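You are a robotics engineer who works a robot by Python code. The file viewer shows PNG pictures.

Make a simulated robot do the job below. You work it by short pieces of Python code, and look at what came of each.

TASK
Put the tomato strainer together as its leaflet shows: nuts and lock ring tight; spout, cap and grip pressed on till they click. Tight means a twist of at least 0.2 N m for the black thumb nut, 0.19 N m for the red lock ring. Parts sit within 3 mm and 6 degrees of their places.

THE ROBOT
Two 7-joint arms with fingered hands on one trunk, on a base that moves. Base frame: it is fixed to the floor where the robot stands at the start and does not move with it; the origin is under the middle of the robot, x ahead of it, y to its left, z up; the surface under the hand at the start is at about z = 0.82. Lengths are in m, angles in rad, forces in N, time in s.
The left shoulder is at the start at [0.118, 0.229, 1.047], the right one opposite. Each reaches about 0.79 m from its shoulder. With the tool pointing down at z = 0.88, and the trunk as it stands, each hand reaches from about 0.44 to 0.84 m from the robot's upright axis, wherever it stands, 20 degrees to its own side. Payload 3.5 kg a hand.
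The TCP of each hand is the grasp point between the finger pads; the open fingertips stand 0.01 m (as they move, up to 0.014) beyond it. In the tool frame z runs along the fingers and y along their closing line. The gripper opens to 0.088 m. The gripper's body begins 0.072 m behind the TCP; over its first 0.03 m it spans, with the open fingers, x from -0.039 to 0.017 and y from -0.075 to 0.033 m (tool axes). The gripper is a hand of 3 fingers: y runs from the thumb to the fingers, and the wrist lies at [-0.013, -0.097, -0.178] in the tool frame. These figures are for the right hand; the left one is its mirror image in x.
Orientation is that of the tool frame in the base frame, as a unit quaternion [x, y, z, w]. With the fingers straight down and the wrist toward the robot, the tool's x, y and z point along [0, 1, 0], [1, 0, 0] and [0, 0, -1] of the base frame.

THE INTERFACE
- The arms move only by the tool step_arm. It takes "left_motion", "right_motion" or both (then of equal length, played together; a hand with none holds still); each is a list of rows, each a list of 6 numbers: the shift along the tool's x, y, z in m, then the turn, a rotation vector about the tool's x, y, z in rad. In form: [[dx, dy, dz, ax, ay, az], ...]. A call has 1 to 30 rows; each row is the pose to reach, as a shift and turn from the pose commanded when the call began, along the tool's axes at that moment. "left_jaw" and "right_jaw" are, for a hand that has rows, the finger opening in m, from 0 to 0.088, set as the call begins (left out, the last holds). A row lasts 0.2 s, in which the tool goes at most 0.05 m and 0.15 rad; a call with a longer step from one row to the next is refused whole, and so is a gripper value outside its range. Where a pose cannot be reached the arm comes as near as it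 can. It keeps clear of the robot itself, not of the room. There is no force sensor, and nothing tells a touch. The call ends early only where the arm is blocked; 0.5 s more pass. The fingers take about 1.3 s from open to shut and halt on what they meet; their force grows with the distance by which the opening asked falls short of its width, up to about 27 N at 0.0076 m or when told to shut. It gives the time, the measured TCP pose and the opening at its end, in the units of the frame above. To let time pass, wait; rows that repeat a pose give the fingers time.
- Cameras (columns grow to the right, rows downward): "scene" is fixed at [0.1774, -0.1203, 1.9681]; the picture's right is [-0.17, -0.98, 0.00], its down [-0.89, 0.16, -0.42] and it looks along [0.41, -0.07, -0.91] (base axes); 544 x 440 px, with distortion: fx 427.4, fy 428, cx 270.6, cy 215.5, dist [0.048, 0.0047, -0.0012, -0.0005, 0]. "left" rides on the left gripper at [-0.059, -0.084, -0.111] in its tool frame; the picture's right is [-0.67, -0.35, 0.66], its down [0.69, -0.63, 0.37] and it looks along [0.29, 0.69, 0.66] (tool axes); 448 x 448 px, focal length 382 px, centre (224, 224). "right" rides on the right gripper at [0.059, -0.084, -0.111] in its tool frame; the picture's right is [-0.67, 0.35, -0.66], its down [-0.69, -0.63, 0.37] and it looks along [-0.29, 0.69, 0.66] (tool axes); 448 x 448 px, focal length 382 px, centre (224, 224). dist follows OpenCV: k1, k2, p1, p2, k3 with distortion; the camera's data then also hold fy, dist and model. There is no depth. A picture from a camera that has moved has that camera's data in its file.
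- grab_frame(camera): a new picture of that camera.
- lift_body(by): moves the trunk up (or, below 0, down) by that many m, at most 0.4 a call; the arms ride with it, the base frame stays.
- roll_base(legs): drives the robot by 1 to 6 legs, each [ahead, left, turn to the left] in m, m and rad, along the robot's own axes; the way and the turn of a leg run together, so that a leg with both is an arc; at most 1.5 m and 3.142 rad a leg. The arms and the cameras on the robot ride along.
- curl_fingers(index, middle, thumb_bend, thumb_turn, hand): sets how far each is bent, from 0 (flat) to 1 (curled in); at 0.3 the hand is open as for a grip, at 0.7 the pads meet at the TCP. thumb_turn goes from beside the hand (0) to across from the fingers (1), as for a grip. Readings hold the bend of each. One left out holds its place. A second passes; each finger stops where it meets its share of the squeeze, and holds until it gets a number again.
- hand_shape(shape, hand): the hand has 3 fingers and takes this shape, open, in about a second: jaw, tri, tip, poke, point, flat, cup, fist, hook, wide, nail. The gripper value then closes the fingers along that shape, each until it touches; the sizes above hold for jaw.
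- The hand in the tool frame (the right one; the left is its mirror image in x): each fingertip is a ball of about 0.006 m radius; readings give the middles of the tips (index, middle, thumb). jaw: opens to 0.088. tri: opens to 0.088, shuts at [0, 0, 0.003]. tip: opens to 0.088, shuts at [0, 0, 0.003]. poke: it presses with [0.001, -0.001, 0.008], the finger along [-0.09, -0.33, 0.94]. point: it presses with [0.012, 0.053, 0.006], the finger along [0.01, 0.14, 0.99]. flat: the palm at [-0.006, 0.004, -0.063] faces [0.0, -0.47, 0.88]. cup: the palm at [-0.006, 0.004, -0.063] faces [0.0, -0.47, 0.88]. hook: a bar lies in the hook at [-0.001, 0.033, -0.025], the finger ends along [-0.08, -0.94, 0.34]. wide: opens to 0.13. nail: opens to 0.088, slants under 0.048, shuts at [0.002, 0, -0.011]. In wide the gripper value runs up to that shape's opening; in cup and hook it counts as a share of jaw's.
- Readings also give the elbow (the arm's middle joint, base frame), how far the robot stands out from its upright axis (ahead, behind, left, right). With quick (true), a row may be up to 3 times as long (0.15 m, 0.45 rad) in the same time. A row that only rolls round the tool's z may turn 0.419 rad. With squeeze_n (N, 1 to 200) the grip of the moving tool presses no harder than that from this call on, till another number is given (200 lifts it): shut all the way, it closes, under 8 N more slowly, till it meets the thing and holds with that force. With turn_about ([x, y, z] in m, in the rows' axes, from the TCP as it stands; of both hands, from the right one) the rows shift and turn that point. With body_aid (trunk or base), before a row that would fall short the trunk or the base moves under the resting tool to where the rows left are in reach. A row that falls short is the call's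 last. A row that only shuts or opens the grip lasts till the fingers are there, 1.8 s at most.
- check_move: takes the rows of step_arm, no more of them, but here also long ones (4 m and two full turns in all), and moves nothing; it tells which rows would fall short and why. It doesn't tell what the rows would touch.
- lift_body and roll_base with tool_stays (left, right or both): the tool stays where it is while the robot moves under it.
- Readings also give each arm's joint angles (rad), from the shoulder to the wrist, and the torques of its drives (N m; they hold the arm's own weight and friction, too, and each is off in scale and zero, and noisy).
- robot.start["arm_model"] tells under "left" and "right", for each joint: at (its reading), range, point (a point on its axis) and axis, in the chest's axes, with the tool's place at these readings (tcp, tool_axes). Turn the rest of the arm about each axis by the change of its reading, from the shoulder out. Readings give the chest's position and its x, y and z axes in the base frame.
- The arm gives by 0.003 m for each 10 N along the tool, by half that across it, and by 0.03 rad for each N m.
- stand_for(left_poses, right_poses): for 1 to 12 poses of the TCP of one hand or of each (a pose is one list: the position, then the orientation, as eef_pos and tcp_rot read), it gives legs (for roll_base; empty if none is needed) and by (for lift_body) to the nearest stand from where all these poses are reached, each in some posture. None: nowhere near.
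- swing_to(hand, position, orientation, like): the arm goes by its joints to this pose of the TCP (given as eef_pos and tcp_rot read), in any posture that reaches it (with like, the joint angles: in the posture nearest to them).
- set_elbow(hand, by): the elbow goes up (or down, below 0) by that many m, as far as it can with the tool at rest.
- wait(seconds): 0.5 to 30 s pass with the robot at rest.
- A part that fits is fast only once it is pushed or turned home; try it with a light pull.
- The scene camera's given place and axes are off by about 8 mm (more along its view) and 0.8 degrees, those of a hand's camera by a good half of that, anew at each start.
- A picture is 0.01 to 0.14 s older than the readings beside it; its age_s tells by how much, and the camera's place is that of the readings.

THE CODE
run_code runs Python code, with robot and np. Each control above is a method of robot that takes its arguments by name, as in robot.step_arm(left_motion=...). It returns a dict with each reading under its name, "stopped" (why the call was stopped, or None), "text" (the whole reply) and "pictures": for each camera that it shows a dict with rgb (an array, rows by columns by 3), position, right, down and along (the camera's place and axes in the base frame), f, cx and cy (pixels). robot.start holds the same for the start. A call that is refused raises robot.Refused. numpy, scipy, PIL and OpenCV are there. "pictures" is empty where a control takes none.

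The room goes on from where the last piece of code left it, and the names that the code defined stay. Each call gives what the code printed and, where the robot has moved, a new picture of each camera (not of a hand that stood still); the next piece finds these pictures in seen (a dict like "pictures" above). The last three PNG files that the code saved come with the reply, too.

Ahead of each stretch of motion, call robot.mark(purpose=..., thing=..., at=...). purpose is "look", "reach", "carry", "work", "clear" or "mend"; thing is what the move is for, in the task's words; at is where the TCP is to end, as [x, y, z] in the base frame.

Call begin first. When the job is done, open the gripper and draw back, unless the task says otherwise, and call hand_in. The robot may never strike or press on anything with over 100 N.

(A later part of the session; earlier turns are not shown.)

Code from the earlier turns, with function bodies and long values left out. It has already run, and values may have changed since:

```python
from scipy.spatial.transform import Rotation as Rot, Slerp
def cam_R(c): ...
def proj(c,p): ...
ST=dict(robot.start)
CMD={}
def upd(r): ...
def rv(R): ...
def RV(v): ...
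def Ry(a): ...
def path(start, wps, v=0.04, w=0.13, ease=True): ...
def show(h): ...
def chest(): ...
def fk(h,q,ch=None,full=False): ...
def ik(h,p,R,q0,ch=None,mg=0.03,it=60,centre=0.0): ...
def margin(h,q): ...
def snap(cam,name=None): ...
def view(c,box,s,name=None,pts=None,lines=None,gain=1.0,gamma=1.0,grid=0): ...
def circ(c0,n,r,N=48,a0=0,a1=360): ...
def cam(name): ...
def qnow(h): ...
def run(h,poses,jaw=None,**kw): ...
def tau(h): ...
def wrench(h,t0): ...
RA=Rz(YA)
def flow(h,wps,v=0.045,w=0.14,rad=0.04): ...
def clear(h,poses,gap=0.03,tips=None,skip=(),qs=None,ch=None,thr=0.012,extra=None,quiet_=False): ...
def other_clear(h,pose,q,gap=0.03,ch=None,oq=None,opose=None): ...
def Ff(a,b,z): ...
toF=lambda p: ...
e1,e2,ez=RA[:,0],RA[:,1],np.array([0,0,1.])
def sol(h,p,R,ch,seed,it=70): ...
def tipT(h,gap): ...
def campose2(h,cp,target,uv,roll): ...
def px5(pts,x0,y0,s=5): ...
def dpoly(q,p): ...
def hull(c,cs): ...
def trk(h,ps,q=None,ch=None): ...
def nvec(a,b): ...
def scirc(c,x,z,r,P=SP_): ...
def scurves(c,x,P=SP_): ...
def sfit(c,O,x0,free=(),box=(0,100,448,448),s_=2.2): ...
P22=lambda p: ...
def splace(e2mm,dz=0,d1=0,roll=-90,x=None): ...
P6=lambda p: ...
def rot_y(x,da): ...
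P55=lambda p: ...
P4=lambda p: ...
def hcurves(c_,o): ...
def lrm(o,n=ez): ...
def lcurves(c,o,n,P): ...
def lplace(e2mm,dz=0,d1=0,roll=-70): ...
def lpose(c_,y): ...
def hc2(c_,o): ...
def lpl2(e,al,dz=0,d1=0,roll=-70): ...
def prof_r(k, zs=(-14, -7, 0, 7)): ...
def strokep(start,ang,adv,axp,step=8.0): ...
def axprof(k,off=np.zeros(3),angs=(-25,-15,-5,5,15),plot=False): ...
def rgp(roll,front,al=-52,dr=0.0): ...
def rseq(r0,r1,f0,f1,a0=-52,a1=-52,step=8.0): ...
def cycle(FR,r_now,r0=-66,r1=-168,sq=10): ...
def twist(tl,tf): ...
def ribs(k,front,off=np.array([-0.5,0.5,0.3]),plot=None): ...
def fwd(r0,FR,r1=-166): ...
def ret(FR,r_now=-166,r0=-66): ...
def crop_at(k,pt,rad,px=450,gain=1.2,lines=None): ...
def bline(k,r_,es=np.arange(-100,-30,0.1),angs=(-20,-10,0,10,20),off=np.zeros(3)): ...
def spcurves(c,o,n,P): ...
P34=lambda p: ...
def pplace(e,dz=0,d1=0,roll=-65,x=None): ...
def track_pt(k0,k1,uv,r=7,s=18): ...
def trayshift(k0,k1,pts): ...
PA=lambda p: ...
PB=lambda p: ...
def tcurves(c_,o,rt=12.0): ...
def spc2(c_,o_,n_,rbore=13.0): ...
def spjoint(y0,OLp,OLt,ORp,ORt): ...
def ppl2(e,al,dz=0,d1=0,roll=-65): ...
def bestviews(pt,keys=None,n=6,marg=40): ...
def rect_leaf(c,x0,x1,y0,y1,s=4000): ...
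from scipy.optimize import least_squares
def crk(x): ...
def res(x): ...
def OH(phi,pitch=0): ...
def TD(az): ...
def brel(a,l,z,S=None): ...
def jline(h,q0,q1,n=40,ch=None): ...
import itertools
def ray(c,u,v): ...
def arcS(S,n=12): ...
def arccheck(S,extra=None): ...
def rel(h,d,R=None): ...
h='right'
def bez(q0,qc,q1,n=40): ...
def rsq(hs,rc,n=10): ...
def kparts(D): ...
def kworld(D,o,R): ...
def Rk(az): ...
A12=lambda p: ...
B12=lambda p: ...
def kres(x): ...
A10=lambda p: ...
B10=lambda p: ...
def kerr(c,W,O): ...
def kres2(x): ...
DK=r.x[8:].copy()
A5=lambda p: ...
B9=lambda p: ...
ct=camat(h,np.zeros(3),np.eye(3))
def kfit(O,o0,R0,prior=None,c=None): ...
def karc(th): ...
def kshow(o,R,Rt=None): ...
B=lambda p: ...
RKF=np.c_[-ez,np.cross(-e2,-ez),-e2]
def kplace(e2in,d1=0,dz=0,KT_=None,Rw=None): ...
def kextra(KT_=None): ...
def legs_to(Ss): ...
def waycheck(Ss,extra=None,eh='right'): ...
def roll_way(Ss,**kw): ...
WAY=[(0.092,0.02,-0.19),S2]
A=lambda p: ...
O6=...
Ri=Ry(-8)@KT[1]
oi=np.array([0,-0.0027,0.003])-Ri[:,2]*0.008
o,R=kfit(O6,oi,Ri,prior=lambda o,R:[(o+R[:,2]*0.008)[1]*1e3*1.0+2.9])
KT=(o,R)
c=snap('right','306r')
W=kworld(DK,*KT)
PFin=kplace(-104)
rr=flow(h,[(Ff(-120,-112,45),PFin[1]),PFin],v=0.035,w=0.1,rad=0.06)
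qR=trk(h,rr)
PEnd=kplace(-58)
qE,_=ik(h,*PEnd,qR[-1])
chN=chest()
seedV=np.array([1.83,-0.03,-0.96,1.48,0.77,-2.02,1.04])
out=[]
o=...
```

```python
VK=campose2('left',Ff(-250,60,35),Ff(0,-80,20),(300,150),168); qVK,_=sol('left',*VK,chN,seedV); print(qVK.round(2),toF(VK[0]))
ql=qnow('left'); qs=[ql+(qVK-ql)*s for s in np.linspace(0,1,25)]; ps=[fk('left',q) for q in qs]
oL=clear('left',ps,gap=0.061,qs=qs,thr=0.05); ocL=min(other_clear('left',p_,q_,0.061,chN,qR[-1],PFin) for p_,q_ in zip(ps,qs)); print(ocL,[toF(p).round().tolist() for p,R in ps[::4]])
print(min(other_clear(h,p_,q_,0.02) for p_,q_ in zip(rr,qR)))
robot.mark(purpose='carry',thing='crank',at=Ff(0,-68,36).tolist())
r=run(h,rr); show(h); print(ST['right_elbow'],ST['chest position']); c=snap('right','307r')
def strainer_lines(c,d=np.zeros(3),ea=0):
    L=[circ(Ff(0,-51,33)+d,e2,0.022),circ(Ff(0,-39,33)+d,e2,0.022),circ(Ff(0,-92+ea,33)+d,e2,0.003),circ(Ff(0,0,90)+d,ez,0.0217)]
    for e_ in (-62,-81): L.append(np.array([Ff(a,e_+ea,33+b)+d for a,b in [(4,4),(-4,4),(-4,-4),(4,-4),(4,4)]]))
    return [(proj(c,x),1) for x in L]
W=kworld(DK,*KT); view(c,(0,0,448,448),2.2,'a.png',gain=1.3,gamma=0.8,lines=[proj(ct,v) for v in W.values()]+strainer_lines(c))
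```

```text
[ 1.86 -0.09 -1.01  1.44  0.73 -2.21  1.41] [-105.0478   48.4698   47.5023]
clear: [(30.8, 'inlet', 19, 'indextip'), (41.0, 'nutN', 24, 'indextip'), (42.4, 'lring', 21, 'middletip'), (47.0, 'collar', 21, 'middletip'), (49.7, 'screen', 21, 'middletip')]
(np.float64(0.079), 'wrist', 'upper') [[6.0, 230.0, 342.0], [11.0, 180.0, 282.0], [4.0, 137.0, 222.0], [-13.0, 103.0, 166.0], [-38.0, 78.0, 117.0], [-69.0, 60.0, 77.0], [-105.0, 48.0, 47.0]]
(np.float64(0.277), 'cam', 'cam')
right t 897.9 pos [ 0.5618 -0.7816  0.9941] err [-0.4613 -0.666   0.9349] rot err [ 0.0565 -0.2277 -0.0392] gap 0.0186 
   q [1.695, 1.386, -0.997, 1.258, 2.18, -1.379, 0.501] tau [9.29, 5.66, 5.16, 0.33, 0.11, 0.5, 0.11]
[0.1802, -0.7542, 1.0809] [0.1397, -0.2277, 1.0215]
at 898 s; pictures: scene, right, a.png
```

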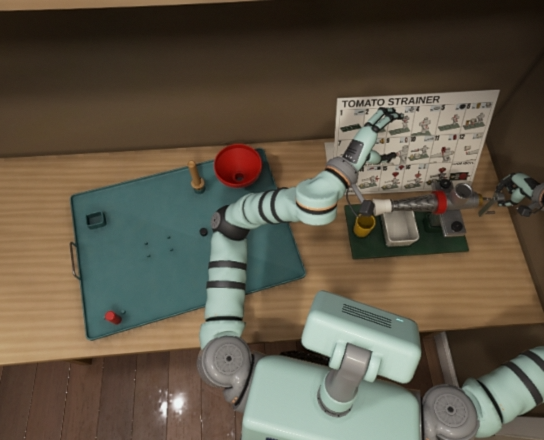

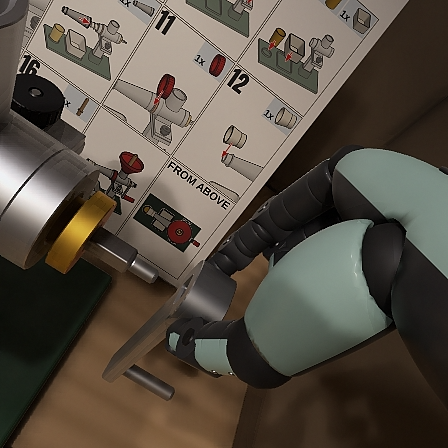

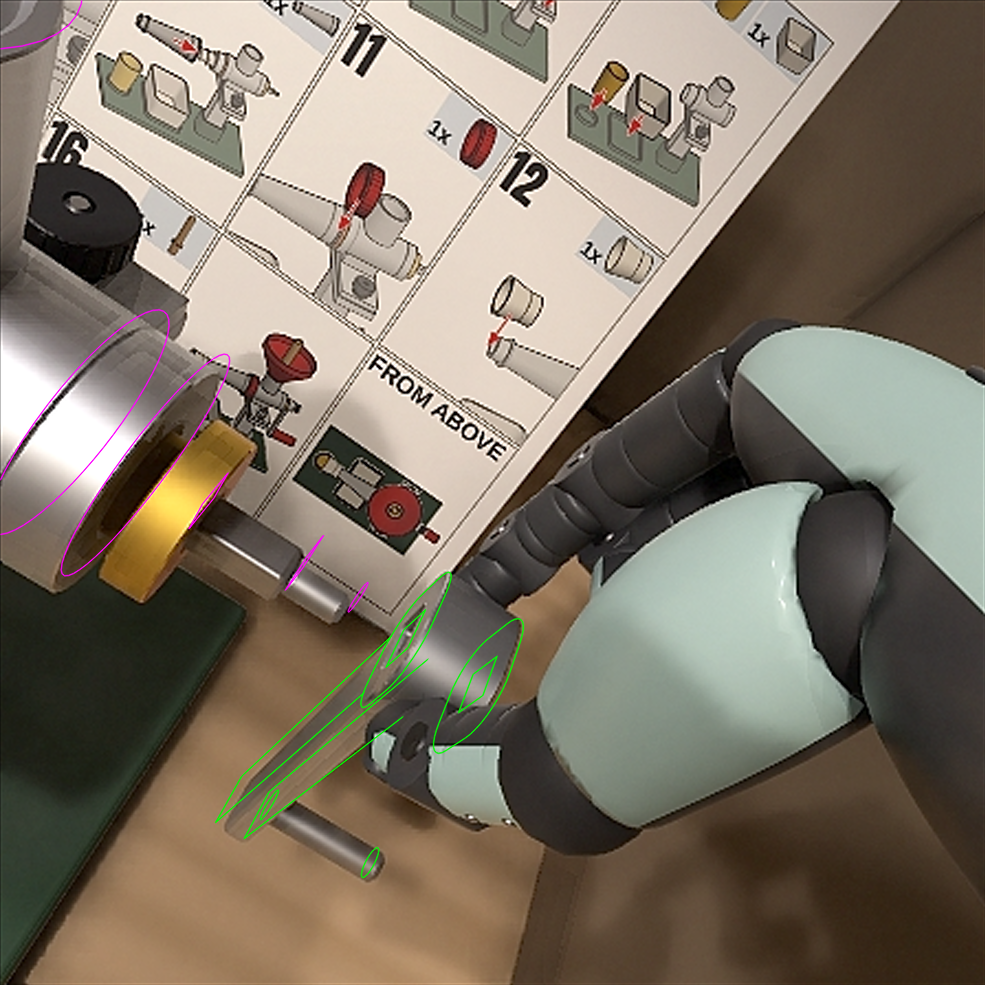

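```python
robot.mark(purpose='look',thing='crank',at=VK[0].tolist())
r=upd(robot.swing_to(hand='left',position=VK[0].tolist(),orientation=Rot.from_matrix(VK[1]).as_quat().tolist(),like=qVK.tolist())); print(r['stopped'])
CMD['left']=VK; show('left'); show('right'); print(ST['left_elbow'],ST['chest position'])
cl=snap('left','308l'); c=snap('right','308r')
def kin(c,KT_=None):
    o,R=KT_ or KT; p,Rt=c['tool']; return kworld(DK,p+Rt@o,Rt@R)
W=kin(c); view(cl,(0,0,448,448),2.2,'a.png',gain=1.3,gamma=0.8,lines=[proj(cl,v) for v in W.values()]+strainer_lines(cl))
```

```text
None
left t 899.5 pos [ 0.4737 -0.6072  1.0056] err [0.3467 1.6821 1.0977] rot err [0.2944 0.0755 0.0676] gap 0.0609 
   q [1.965, -0.045, -1.093, 1.438, 0.878, -2.211, 1.517] tau [12.84, 4.4, 5.97, -0.12, -0.49, -0.2, -0.03]
right t 899.5 pos [ 0.5613 -0.7821  0.9941] err [-0.9613 -1.166   0.9349] rot err [-0.0301 -0.3017 -0.0496] gap 0.0186 
   q [1.696, 1.381, -0.998, 1.258, 2.175, -1.377, 0.504] tau [9.3, 7.6, 4.9, 0.22, 0.16, 0.57, -0.01]
[0.4627, -0.2788, 1.0277] [0.138, -0.229, 1.0201]
at 899 s; pictures: scene, left, a.png
```

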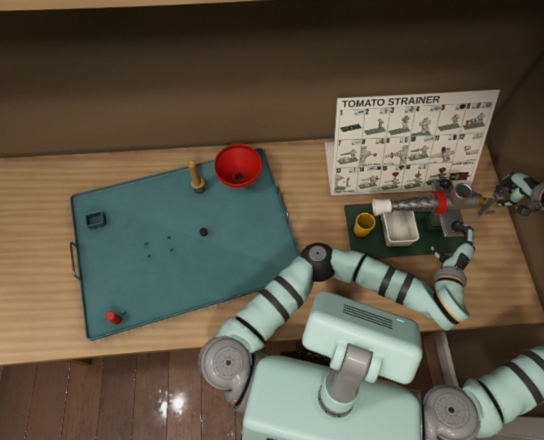

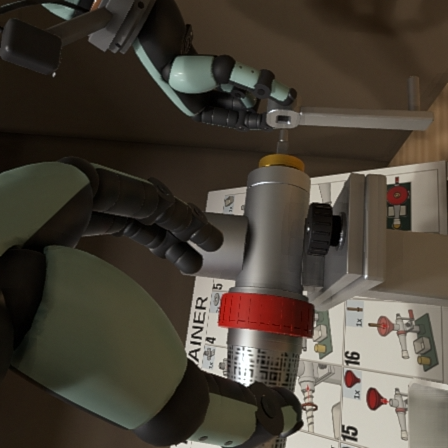

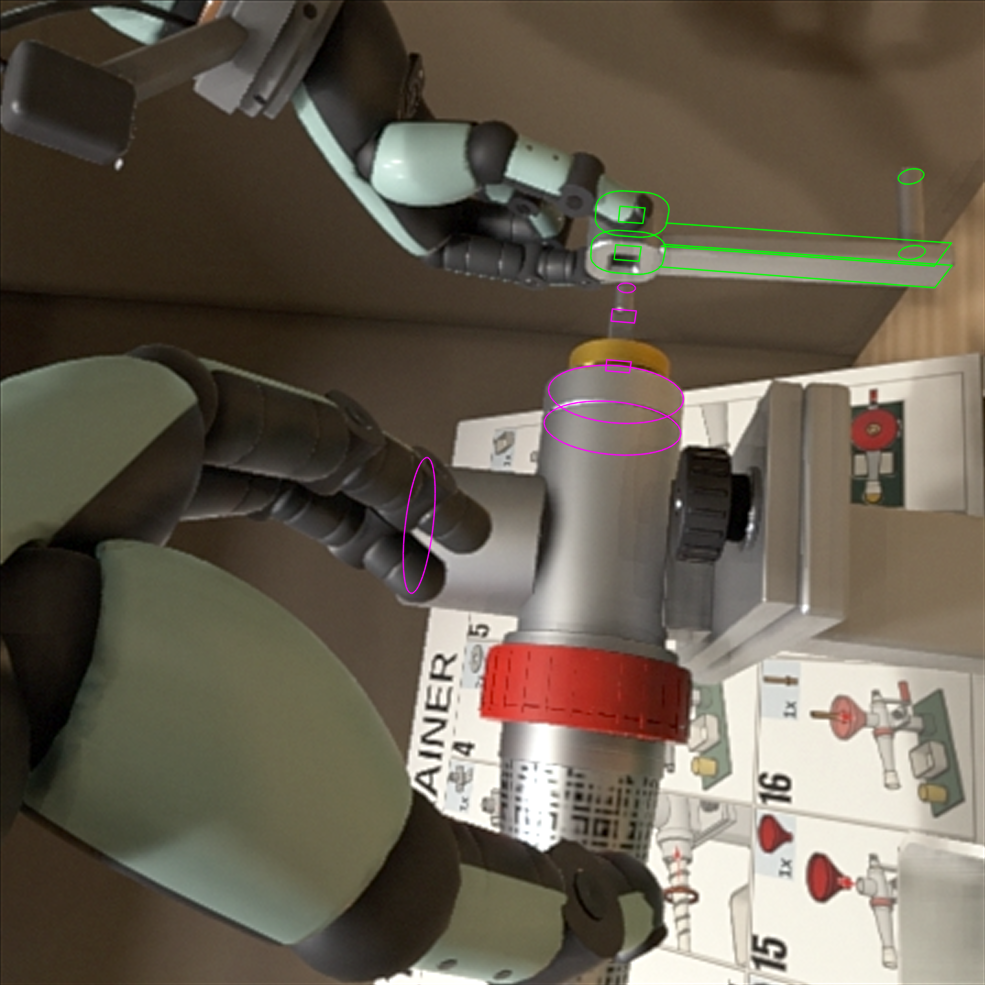

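```python
cl=cam('308l'); c=cam('308r')
view(cl,(250,85,320,175),11,'a.png',gain=1.5,gamma=0.8,grid=10); view(c,(30,180,240,350),7,'b.png',gain=1.8,gamma=0.75,grid=20); view(cl,(340,65,445,145),9,'c.png',gain=1.5,gamma=0.8,grid=10)
```

```text
at 899 s; pictures: a.png, b.png, c.png
```

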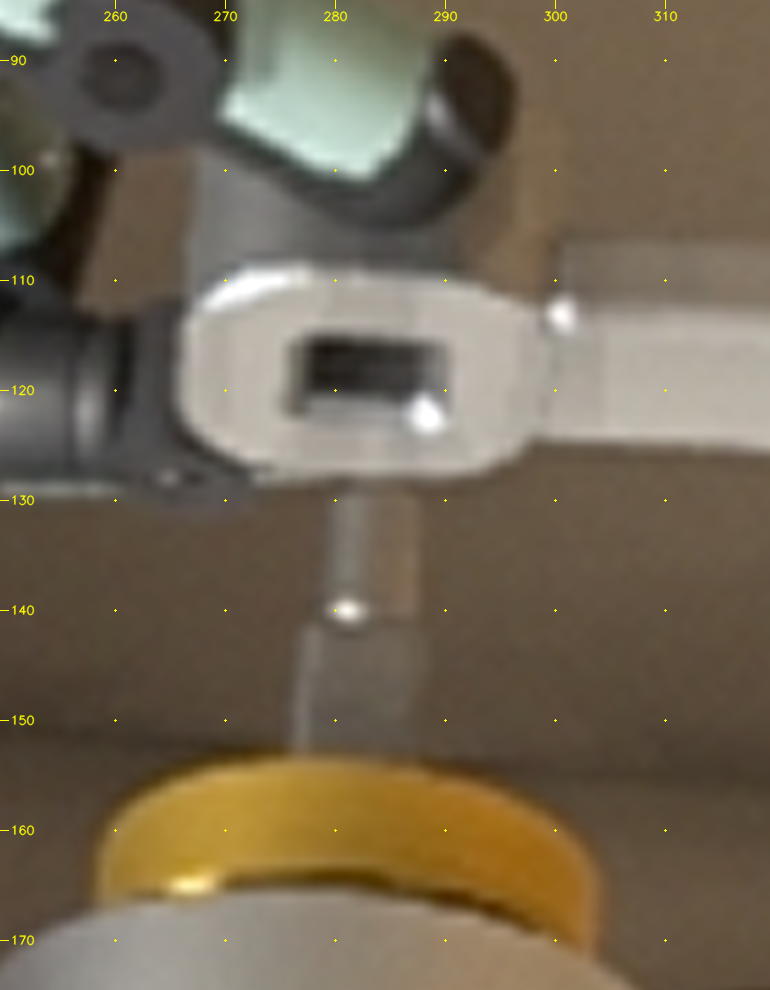

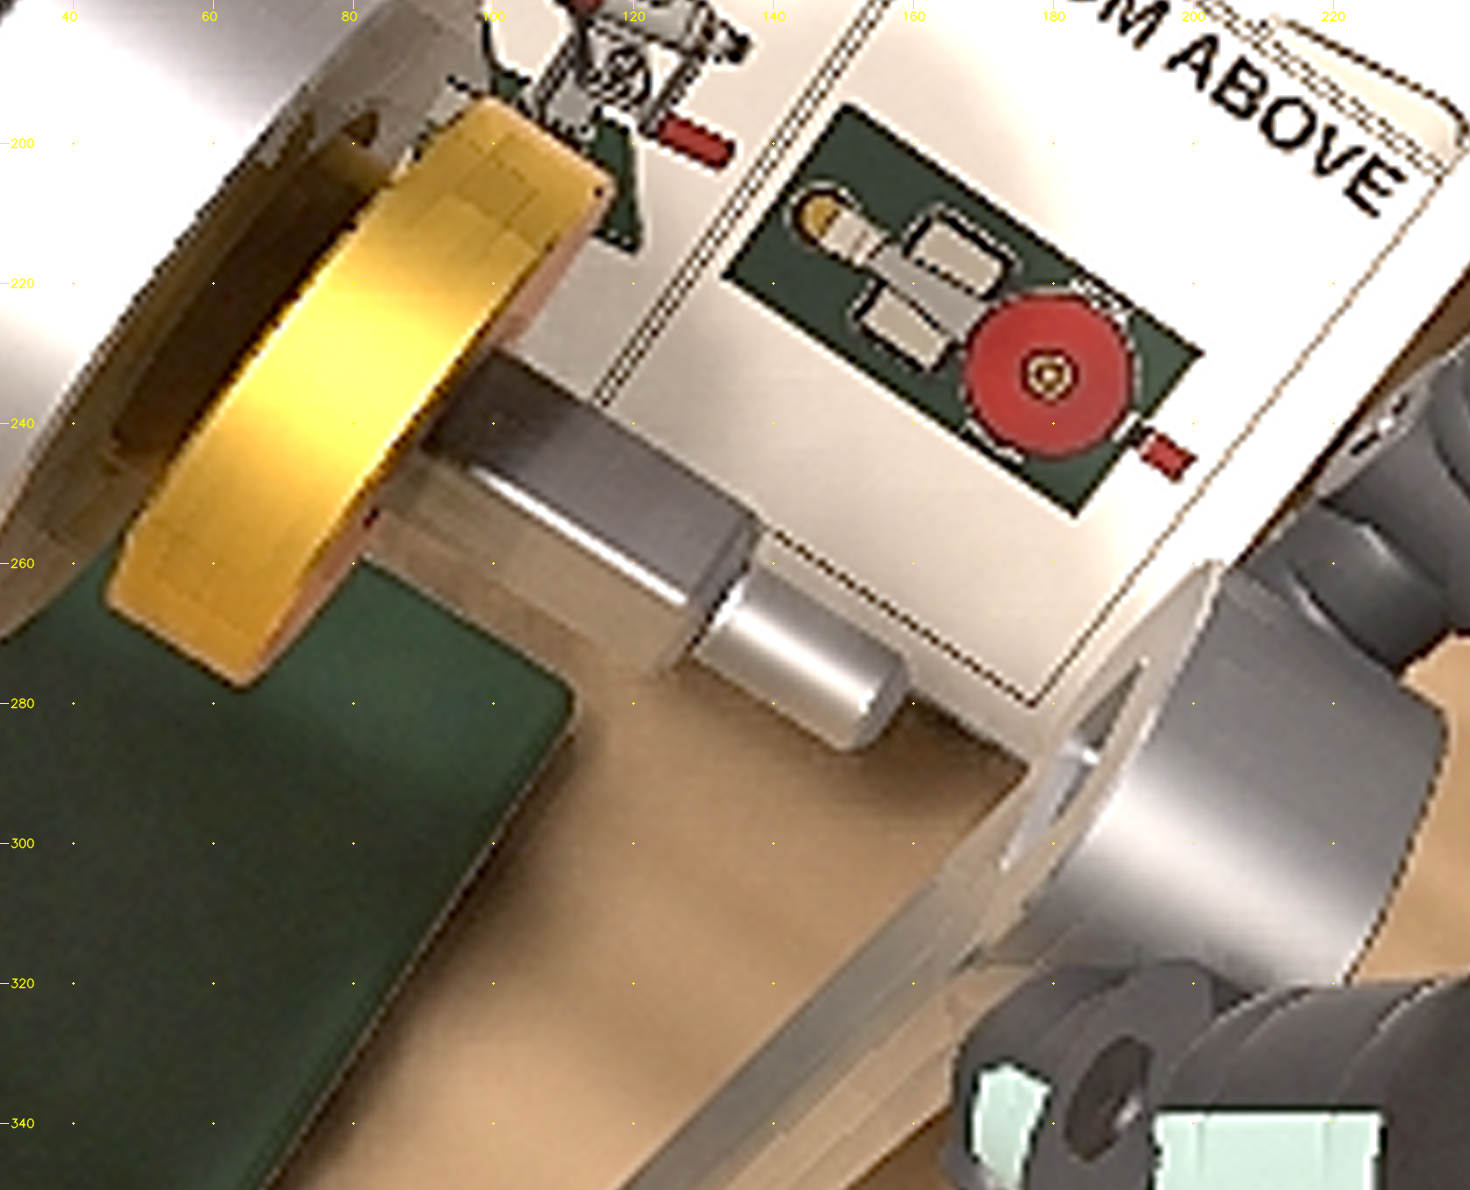

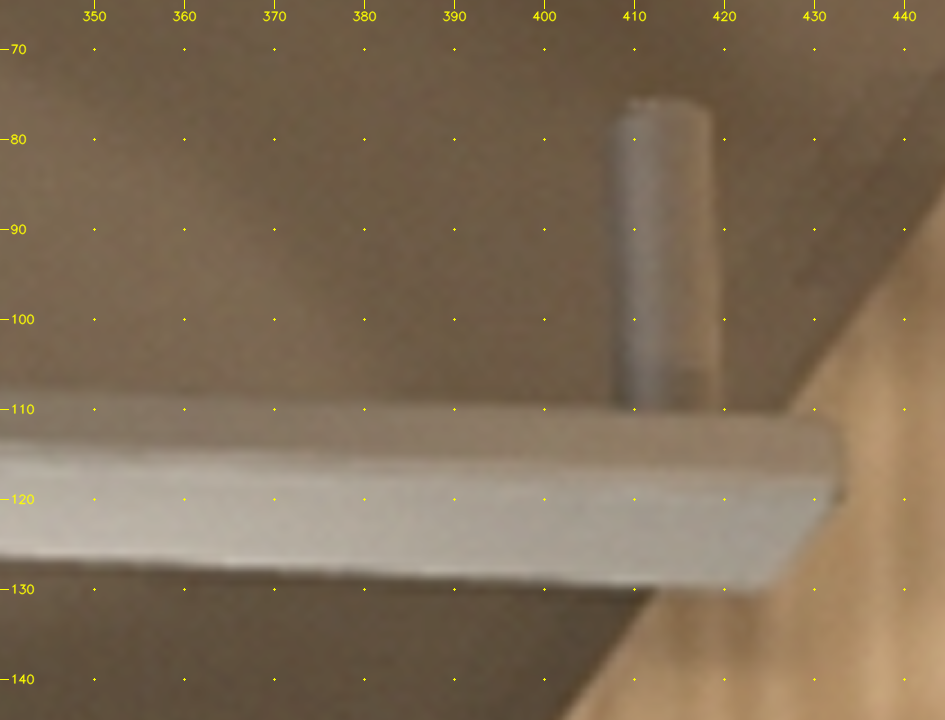

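```python
def camadj(c,x):
    M=RV(np.radians(x[3:6]))@cam_R(c); d=dict(position=np.array(c['position'])+RA@x[:3]*1e-3,right=M[:,0],down=M[:,1],along=M[:,2],f=c['f'],cx=c['cx'],cy=c['cy']); return d
def shaftparts(eb,ea,rho,ds=(0,0)):
    C=lambda e_,r_,d=(0,0):circ(Ff(d[0],e_,33+d[1]),e2,r_*1e-3)
    a=np.radians(rho); sqr=[(x*np.cos(a)-y*np.sin(a)+ds[0],x*np.sin(a)+y*np.cos(a)+ds[1]) for x,y in [(4,4),(-4,4),(-4,-4),(4,-4),(4,4)]]
    Sq=lambda e_:np.array([Ff(x,e_,33+y) for x,y in sqr])
    return dict(fi=C(eb,16),fo=C(eb-7,16),back=C(-51,21.7),gro=C(-39,22),b0=C(0,22),sq0=Sq(-55),sq1=Sq(-81+ea),p0=C(-80+ea,3,ds),p1=C(-91.6+ea,3,ds))
def serr(c,P,O):
    o=[]
    if 'fl' in O: o.append(dpoly(hull(c,[P['fi'],P['fo']]),O['fl']))
    for k in ('fi','fo','back','gro'):
        if k in O: o.append(dpoly(proj(c,P[k]),O[k]))
    if 'bar' in O: o.append(dpoly(hull(c,[P['back'],P['b0']]),O['bar']))
    if 'sq' in O: o.append(dpoly(hull(c,[P['sq0'],P['sq1']]),O['sq']))
    if 'sqe' in O: o.append(dpoly(proj(c,np.array([P['sq0'][1],P['sq1'][1]])),O['sqe']))
    if 'sp' in O: o.append(dpoly(hull(c,[P['p0'],P['p1']]),O['sp']))
    return np.concatenate(o)
HM=5.3
def kerr2(c,W,O,o,R):
    e=kerr(c,W,O)
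    if 'mouth' in O:
        hp=proj(c,o+np.array([[1,1,0],[-1,1,0],[-1,-1,0],[1,-1,0]])@R.T*HM*1e-3); e=np.r_[e,np.concatenate([(hp[np.argmin(np.linalg.norm(hp-p,axis=1))]-p) for p in O['mouth']])]
    return e
def kjoint(kl,kr,OL,OR,x0=None,prior=None):
    cl,cr=cam(kl),cam(kr)
    def un(x): return Ff(x[0],x[1],33+x[2]),RV(RA@np.radians(x[3:6]))@RKF
    def f(x):
        o,R=un(x); W=kworld(DK,o,R); P=shaftparts(*x[6:9],ds=x[9:11]); a,b=camadj(cl,x[11:17]),camadj(cr,x[17:23])
        e=np.r_[serr(a,P,OL),kerr2(a,W,OL,o,R),0.7*serr(b,P,OR),0.7*kerr2(b,W,OR,o,R)]
        return np.r_[e,x[9:11]*1.5,x[11:14]*0.12,x[14:17]*0.8,x[17:20]*0.12,x[20:23]*0.8,x[7]*0.1,(prior(x) if prior else [])]
    if x0 is None:
        o,R=KT; p,Rt=cr['tool']; oo=toF(p+Rt@o); x0=np.r_[oo[0],oo[1],oo[2]-33,RA.T@np.degrees(rv(Rt@R@RKF.T)),-55,0,0,0,0,np.zeros(12)]
    r=least_squares(f,x0,loss='soft_l1',f_scale=0.6); x=r.x; sd=np.sqrt(np.diag(np.linalg.inv(r.jac.T@r.jac)))*0.4
    print('rms %.2f'%r.fun.std()); print('hole-shaft e1 %.2f z %.2f | inner face e2 %.1f'%(x[0]-x[9],x[2]-x[10],x[1]),'sd',sd[:3].round(2)); print('crank rot about e1,e2,ez',x[3:6].round(1),'sd',sd[3:6].round(2))
    print('flange inner %.1f auger ax %.1f roll(e1->ez) %.1f (sd %.1f)'%(x[6],x[7],x[8],sd[8]),'shaft off',x[9:11].round(2)); print('camL',x[11:17].round(1),'camR',x[17:23].round(1))
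    o,R=un(x); W=kworld(DK,o,R); P=shaftparts(*x[6:9],ds=x[9:11]); a,b=camadj(cl,x[11:17]),camadj(cr,x[17:23])
    L=lambda cc:[proj(cc,v) for v in W.values()]+[(proj(cc,v),1) for k,v in P.items() if k!='b0']
    view(cl,(245,65,445,205),5,'a.png',gain=1.5,gamma=0.8,lines=L(a)); view(cr,(30,170,250,410),4.5,'b.png',gain=1.6,gamma=0.8,lines=L(b)); return x
view(c,(95,345,185,410),9,'c.png',gain=1.8,gamma=0.75,grid=10)
Rr=lambda p:px5(p,30,180,7); La=lambda p:px5(p,250,85,11); Lc=lambda p:px5(p,340,65,9)
OR=dict(fl=Rr([(490,95),(550,135),(612,178),(105,598),(170,645),(240,688),(400,175),(300,292),(180,455),(560,285),(520,340),(360,550),(290,640)]),fo=Rr([(540,255),(440,385),(330,530)]),back=Rr([(395,5),(180,240),(5,525)]),
  sq=Rr([(505,352),(745,505),(655,670),(590,632)]),sqe=Rr([(490,480),(685,602)]),sp=Rr([(770,570),(895,647),(700,663),(830,748),(893,715)]),
  inner=Rr([(1215,560),(1130,635),(1030,765),(1215,600),(1150,730),(1080,840),(1000,935)]),bot=Rr([(1400,672),(1445,730),(1410,850),(1350,975)]),arm=Rr([(930,885),(625,1185),(945,1095),(830,1185)]),mouth=Rr([(1147,655),(1060,745),(1000,872),(1085,780)]))
OL=dict(fl=La([(97,880),(110,825),(200,772),(330,755),(480,785),(590,870),(600,920)]),bar=La([(5,970),(100,908),(300,886),(500,920),(635,985)]),sq=La([(303,640),(292,745),(428,650),(420,750)]),sp=La([(328,500),(326,600),(421,500),(419,600)]),
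  inner=La([(175,370),(200,300),(300,262),(450,275),(240,465),(350,478),(470,475),(530,440)]),mouth=La([(290,338),(450,345),(448,430),(285,420)]),
  arm=np.vstack([La([(560,240),(765,245),(560,440),(765,450)]),Lc([(5,390),(790,412),(5,560),(750,592),(845,450),(800,545)])]),pin=Lc([(612,200),(612,390),(715,150),(722,390),(665,96)]))
xj=kjoint('308l','308r',OL,OR)
```

```text
rms 0.59
hole-shaft e1 2.79 z 1.63 | inner face e2 -101.5 sd [0.33 0.28 0.28]
crank rot about e1,e2,ez [-1.2  0.5 -1. ] sd [0.33 0.67 0.5 ]
flange inner -55.7 auger ax 1.1 roll(e1->ez) -1.8 (sd 1.7) shaft off [ 0.17 -0.  ]
camL [0.1 1.  1.2 0.1 0.2 0.3] camR [ 2.7  2.9 -0.4 -0.1 -0.4  0.3]
at 899 s; pictures: c.png, a.png, b.png
```

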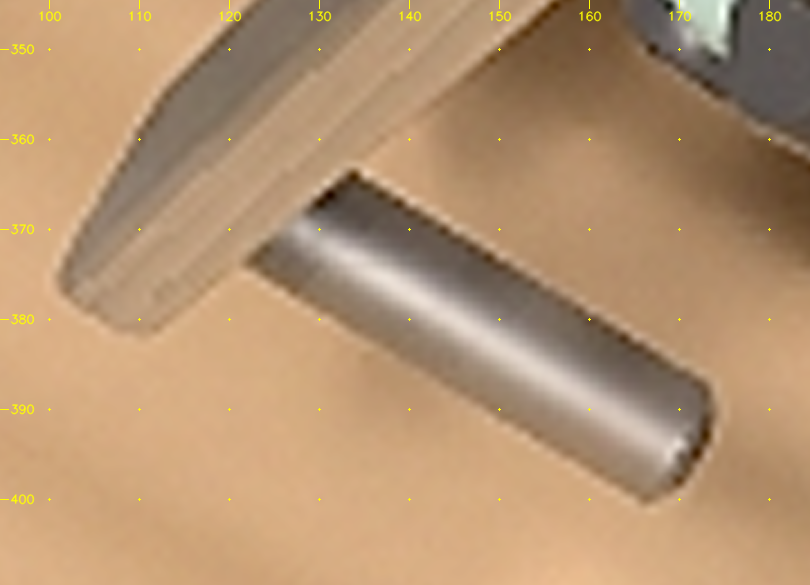

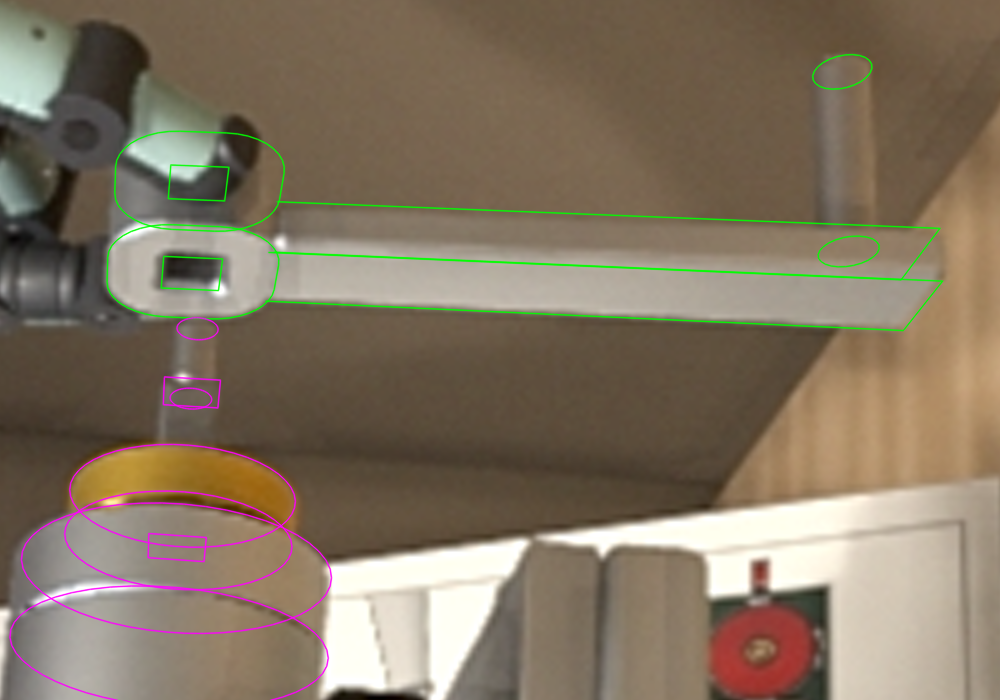

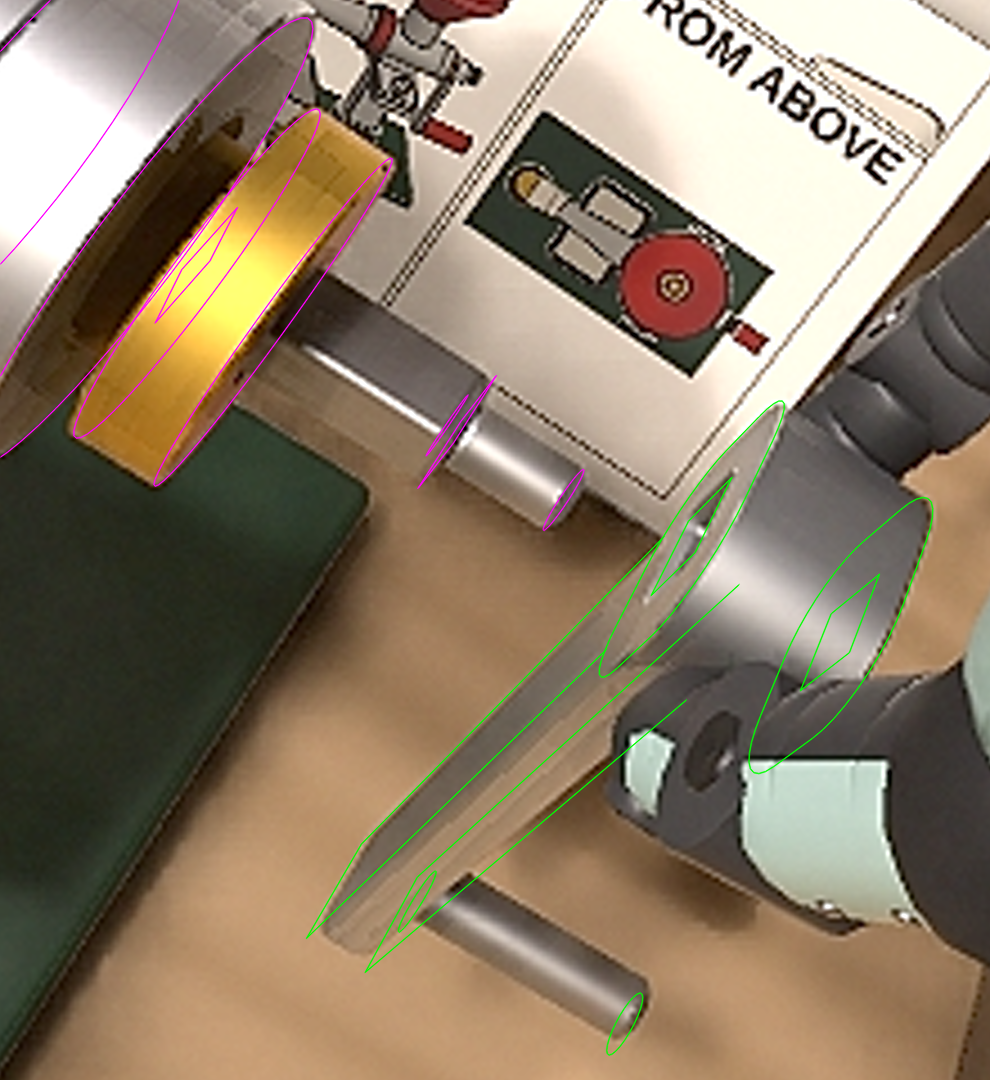

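```python
Rc_=lambda p:px5(p,95,345,9)
OR['pin']=Rc_([(365,176),(700,375),(255,270),(635,500),(705,450)]); OR['arm']=np.vstack([OR['arm'],Rc_([(245,10),(165,88),(100,195),(100,320),(190,305),(500,50)])])
xj=kjoint('308l','308r',OL,OR,xj)
```

```text
rms 0.59
hole-shaft e1 2.86 z 1.62 | inner face e2 -101.5 sd [0.31 0.27 0.27]
crank rot about e1,e2,ez [-1.4 -0.3 -1.1] sd [0.25 0.41 0.44]
flange inner -55.6 auger ax 1.2 roll(e1->ez) -2.8 (sd 1.6) shaft off [ 0.15 -0.01]
camL [ 1.2  0.5 -0.1  0.1 -0.1  0.3] camR [ 3.6  2.9  0.1 -0.1 -0.   0.3]
at 899 s; pictures: a.png, b.png
```

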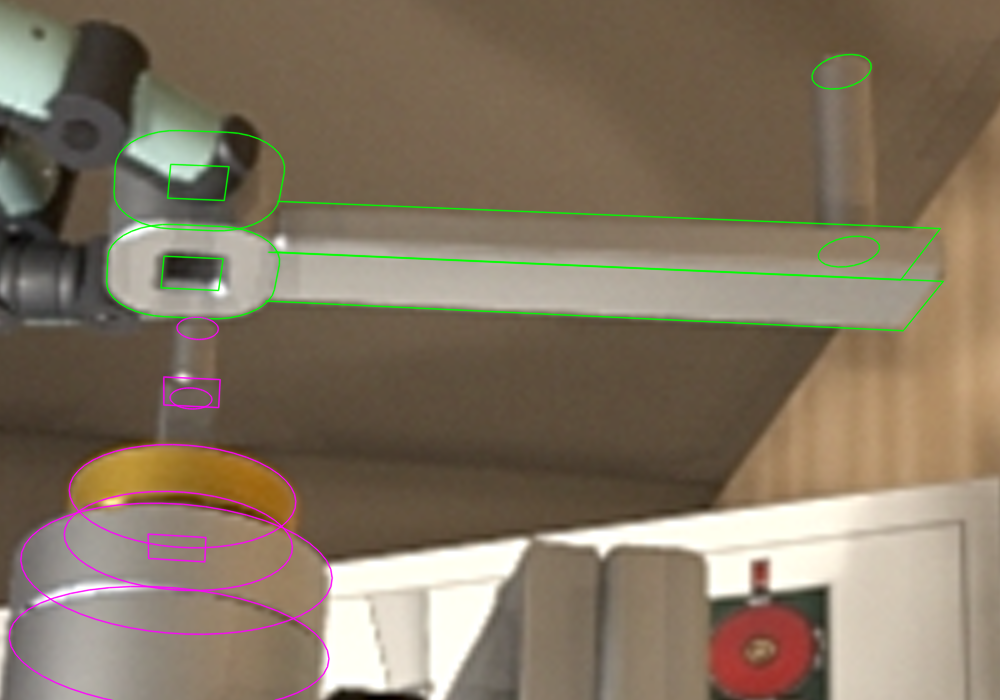

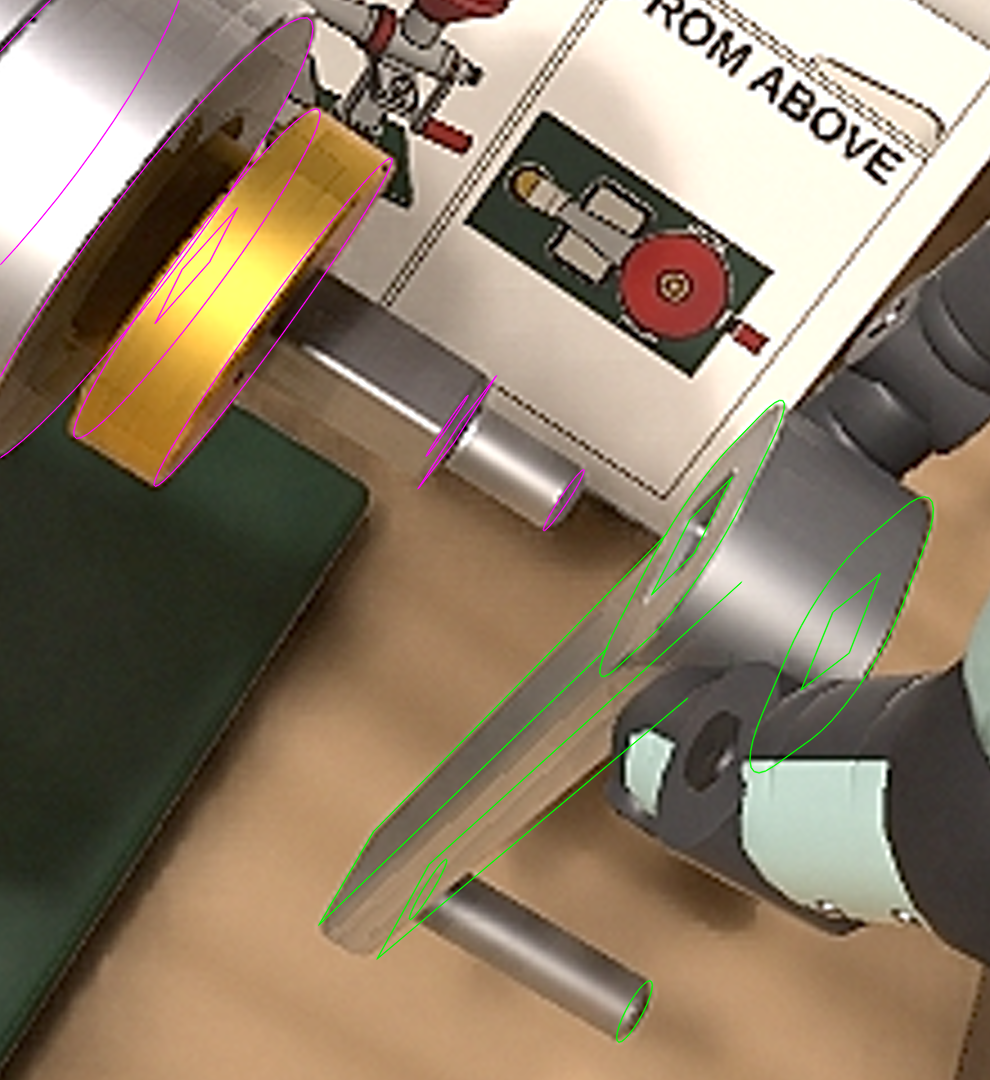

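```python
def kcorr(x,e2in,d1=0,dz=0,roll=0,base=None):
    p,Rt=base or CMD[h]; oC=p+Rt@KT[0]; D=RV(e2*np.radians(roll))@RV(RA@np.radians(x[3:6])).T
    sh=RA@np.array([-(x[0]-x[9])+d1,e2in-x[1],-(x[2]-x[10])+dz])*1e-3
    return oC+sh+D@(p-oC),D@Rt
B0=CMD[h]
t0=tau(h)
robot.mark(purpose='carry',thing='crank',at=kcorr(xj,-59,roll=1.3)[0].tolist())
rows=path(CMD[h],[kcorr(xj,-96,roll=1.3),kcorr(xj,-83,roll=1.3)],0.004,0.02); print(len(rows))
r=run(h,rows); show(h); print(wrench(h,t0).round(2))
cl=snap('left','309l'); c=snap('right','309r')
view(cl,(250,95,320,185),11,'a.png',gain=1.5,gamma=0.8,grid=10); view(c,(80,200,260,410),6,'b.png',gain=1.8,gamma=0.75,grid=20)
```

```text
7
right t 901.2 pos [ 0.5599 -0.7629  0.9925] err [-1.7732 -0.5783  1.2406] rot err [ 0.2508 -0.154  -0.1502] gap 0.0186 
   q [1.702, 1.379, -1.002, 1.293, 2.206, -1.405, 0.552] tau [9.75, 6.77, 5.02, -0.05, 0.28, 0.41, 0.06]
[-1.41  0.27 -1.35 -0.11 -0.63 -0.13]
at 901 s; pictures: scene, right, a.png, b.png
```

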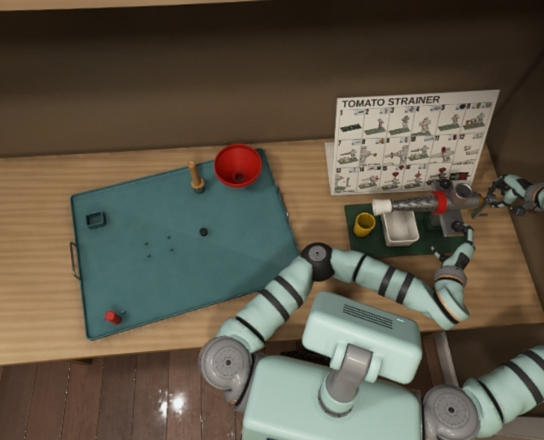

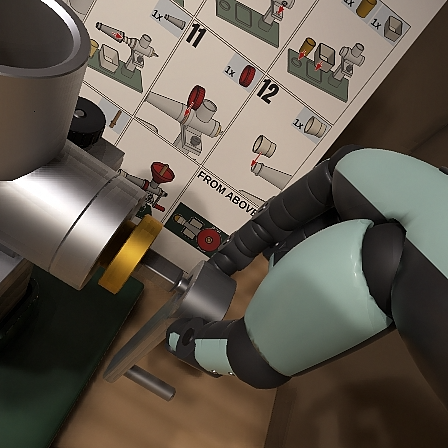

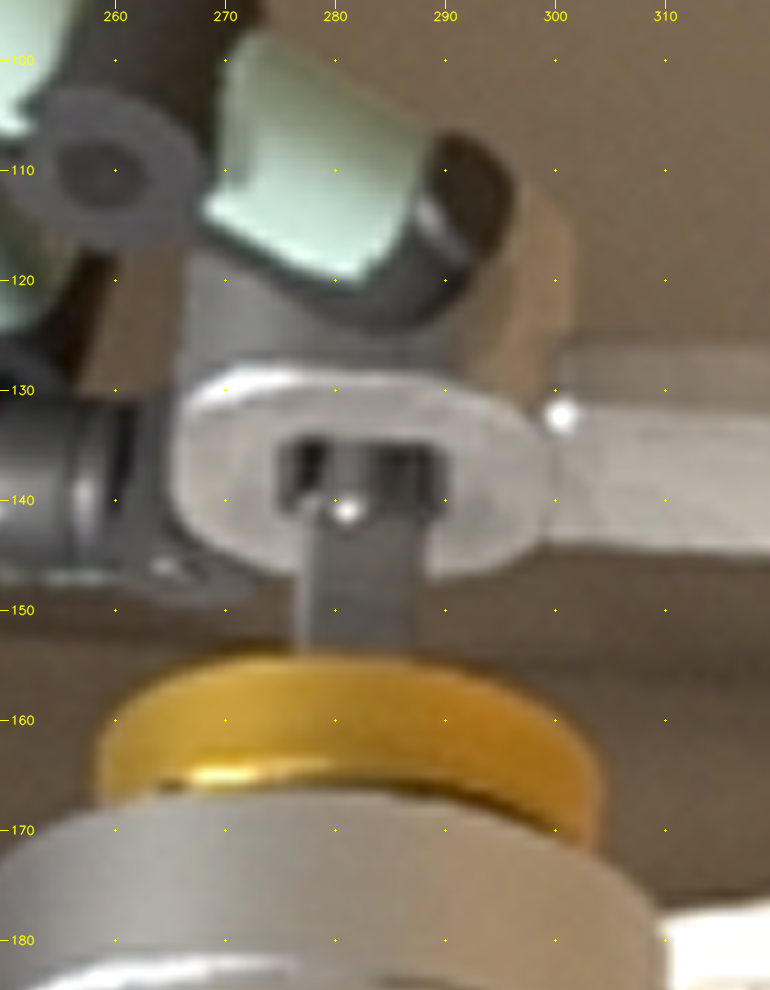

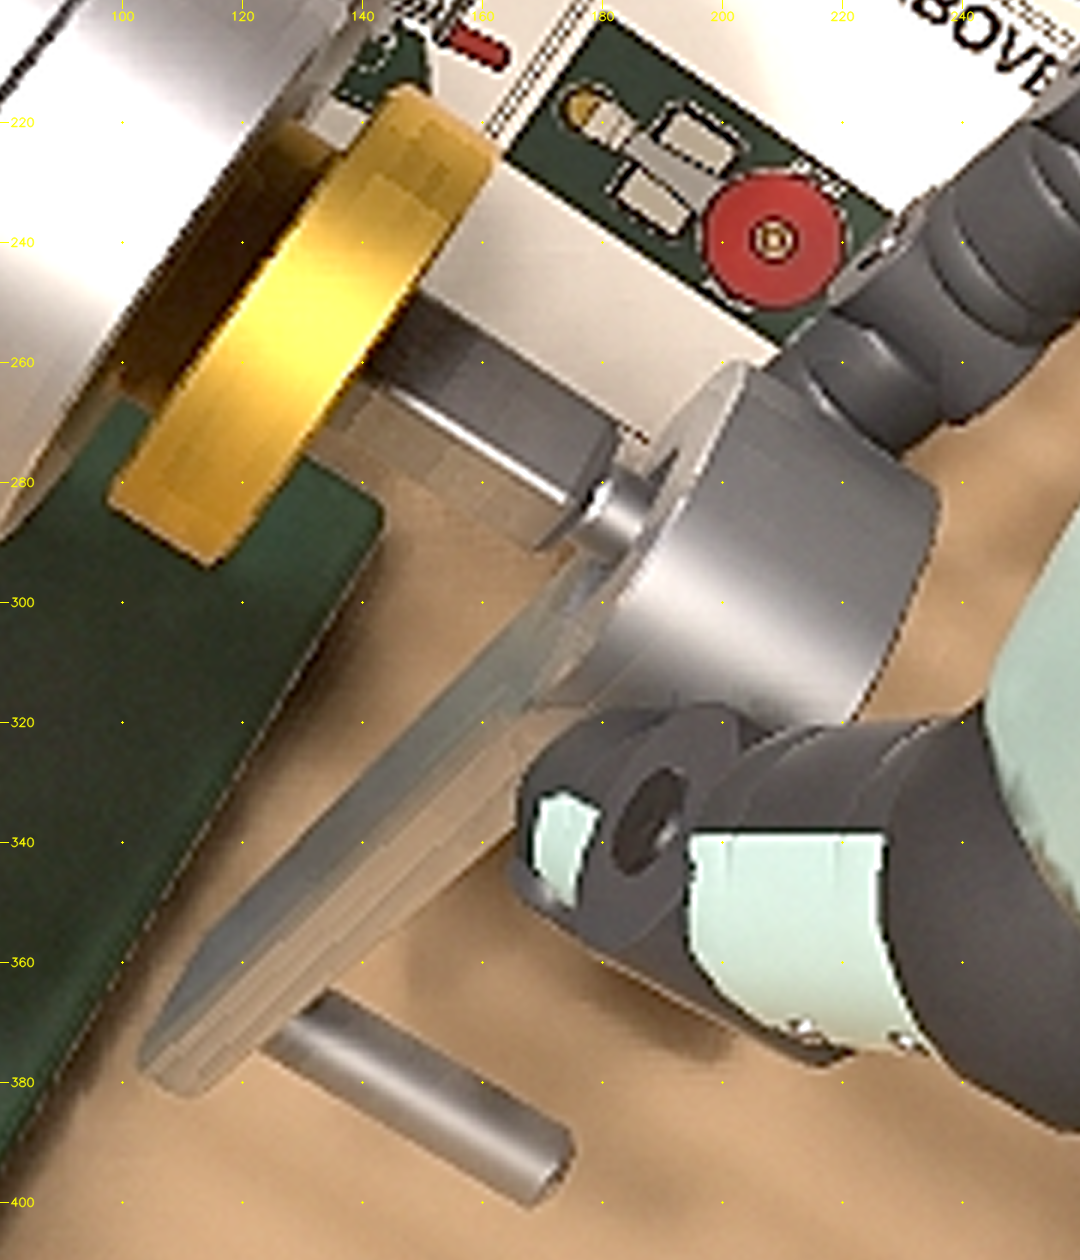

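```python
La=lambda p:px5(p,250,95,11); Rr=lambda p:px5(p,80,200,6)
OL=dict(fl=La([(96,780),(115,715),(200,670),(330,654),(480,682),(590,765),(602,820)]),bar=La([(5,865),(100,810),(300,787),(500,820),(640,890)]),sq=La([(302,540),(294,640),(428,540),(420,640)]),
 inner=La([(172,470),(195,395),(300,364),(450,378),(230,555),(470,575),(535,540)]),mouth=La([(280,435),(448,443),(445,522),(277,515)]),arm=La([(560,342),(765,347),(560,543),(765,553)]))
OR=dict(fl=Rr([(400,85),(450,115),(497,150),(107,500),(160,535),(210,567),(330,160),(230,305),(150,425)]),fo=Rr([(450,240),(370,350),(300,455)]),back=Rr([(345,10),(180,245),(15,505)]),sq=Rr([(425,292),(605,414),(535,548),(440,495)]),sqe=Rr([(410,408),(560,500)]),sp=Rr([(625,470),(575,545)]),
 inner=Rr([(745,362),(690,415),(745,400),(690,500),(620,600),(545,690)]),bot=Rr([(905,462),(940,510),(905,610),(855,715)]),arm=Rr([(500,645),(220,920),(170,1000),(200,1093),(340,980),(500,845)]),pin=Rr([(340,995),(565,1125),(265,1050),(520,1205),(570,1175)]),mouth=Rr([(680,445)]))
x0=xj.copy(); x0[:6]=[0,-83,0,0,1,0]
xj2=kjoint('309l','309r',OL,OR,x0,prior=lambda x:[(x[7]-1.2)*1.0])
```

```text
rms 0.51
hole-shaft e1 -1.44 z 0.64 | inner face e2 -84.0 sd [0.32 0.26 0.25]
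crank rot about e1,e2,ez [-0.7  1.  -0.8] sd [0.38 0.5  0.5 ]
flange inner -55.9 auger ax 1.3 roll(e1->ez) 0.0 (sd 2.1) shaft off [0.07 0.17]
camL [ 3.5  1.8 -0.2 -0.3  0.1 -0.3] camR [ 2.3  2.5  0.8 -0.5 -0.2  0.4]
at 901 s; pictures: a.png, b.png
```

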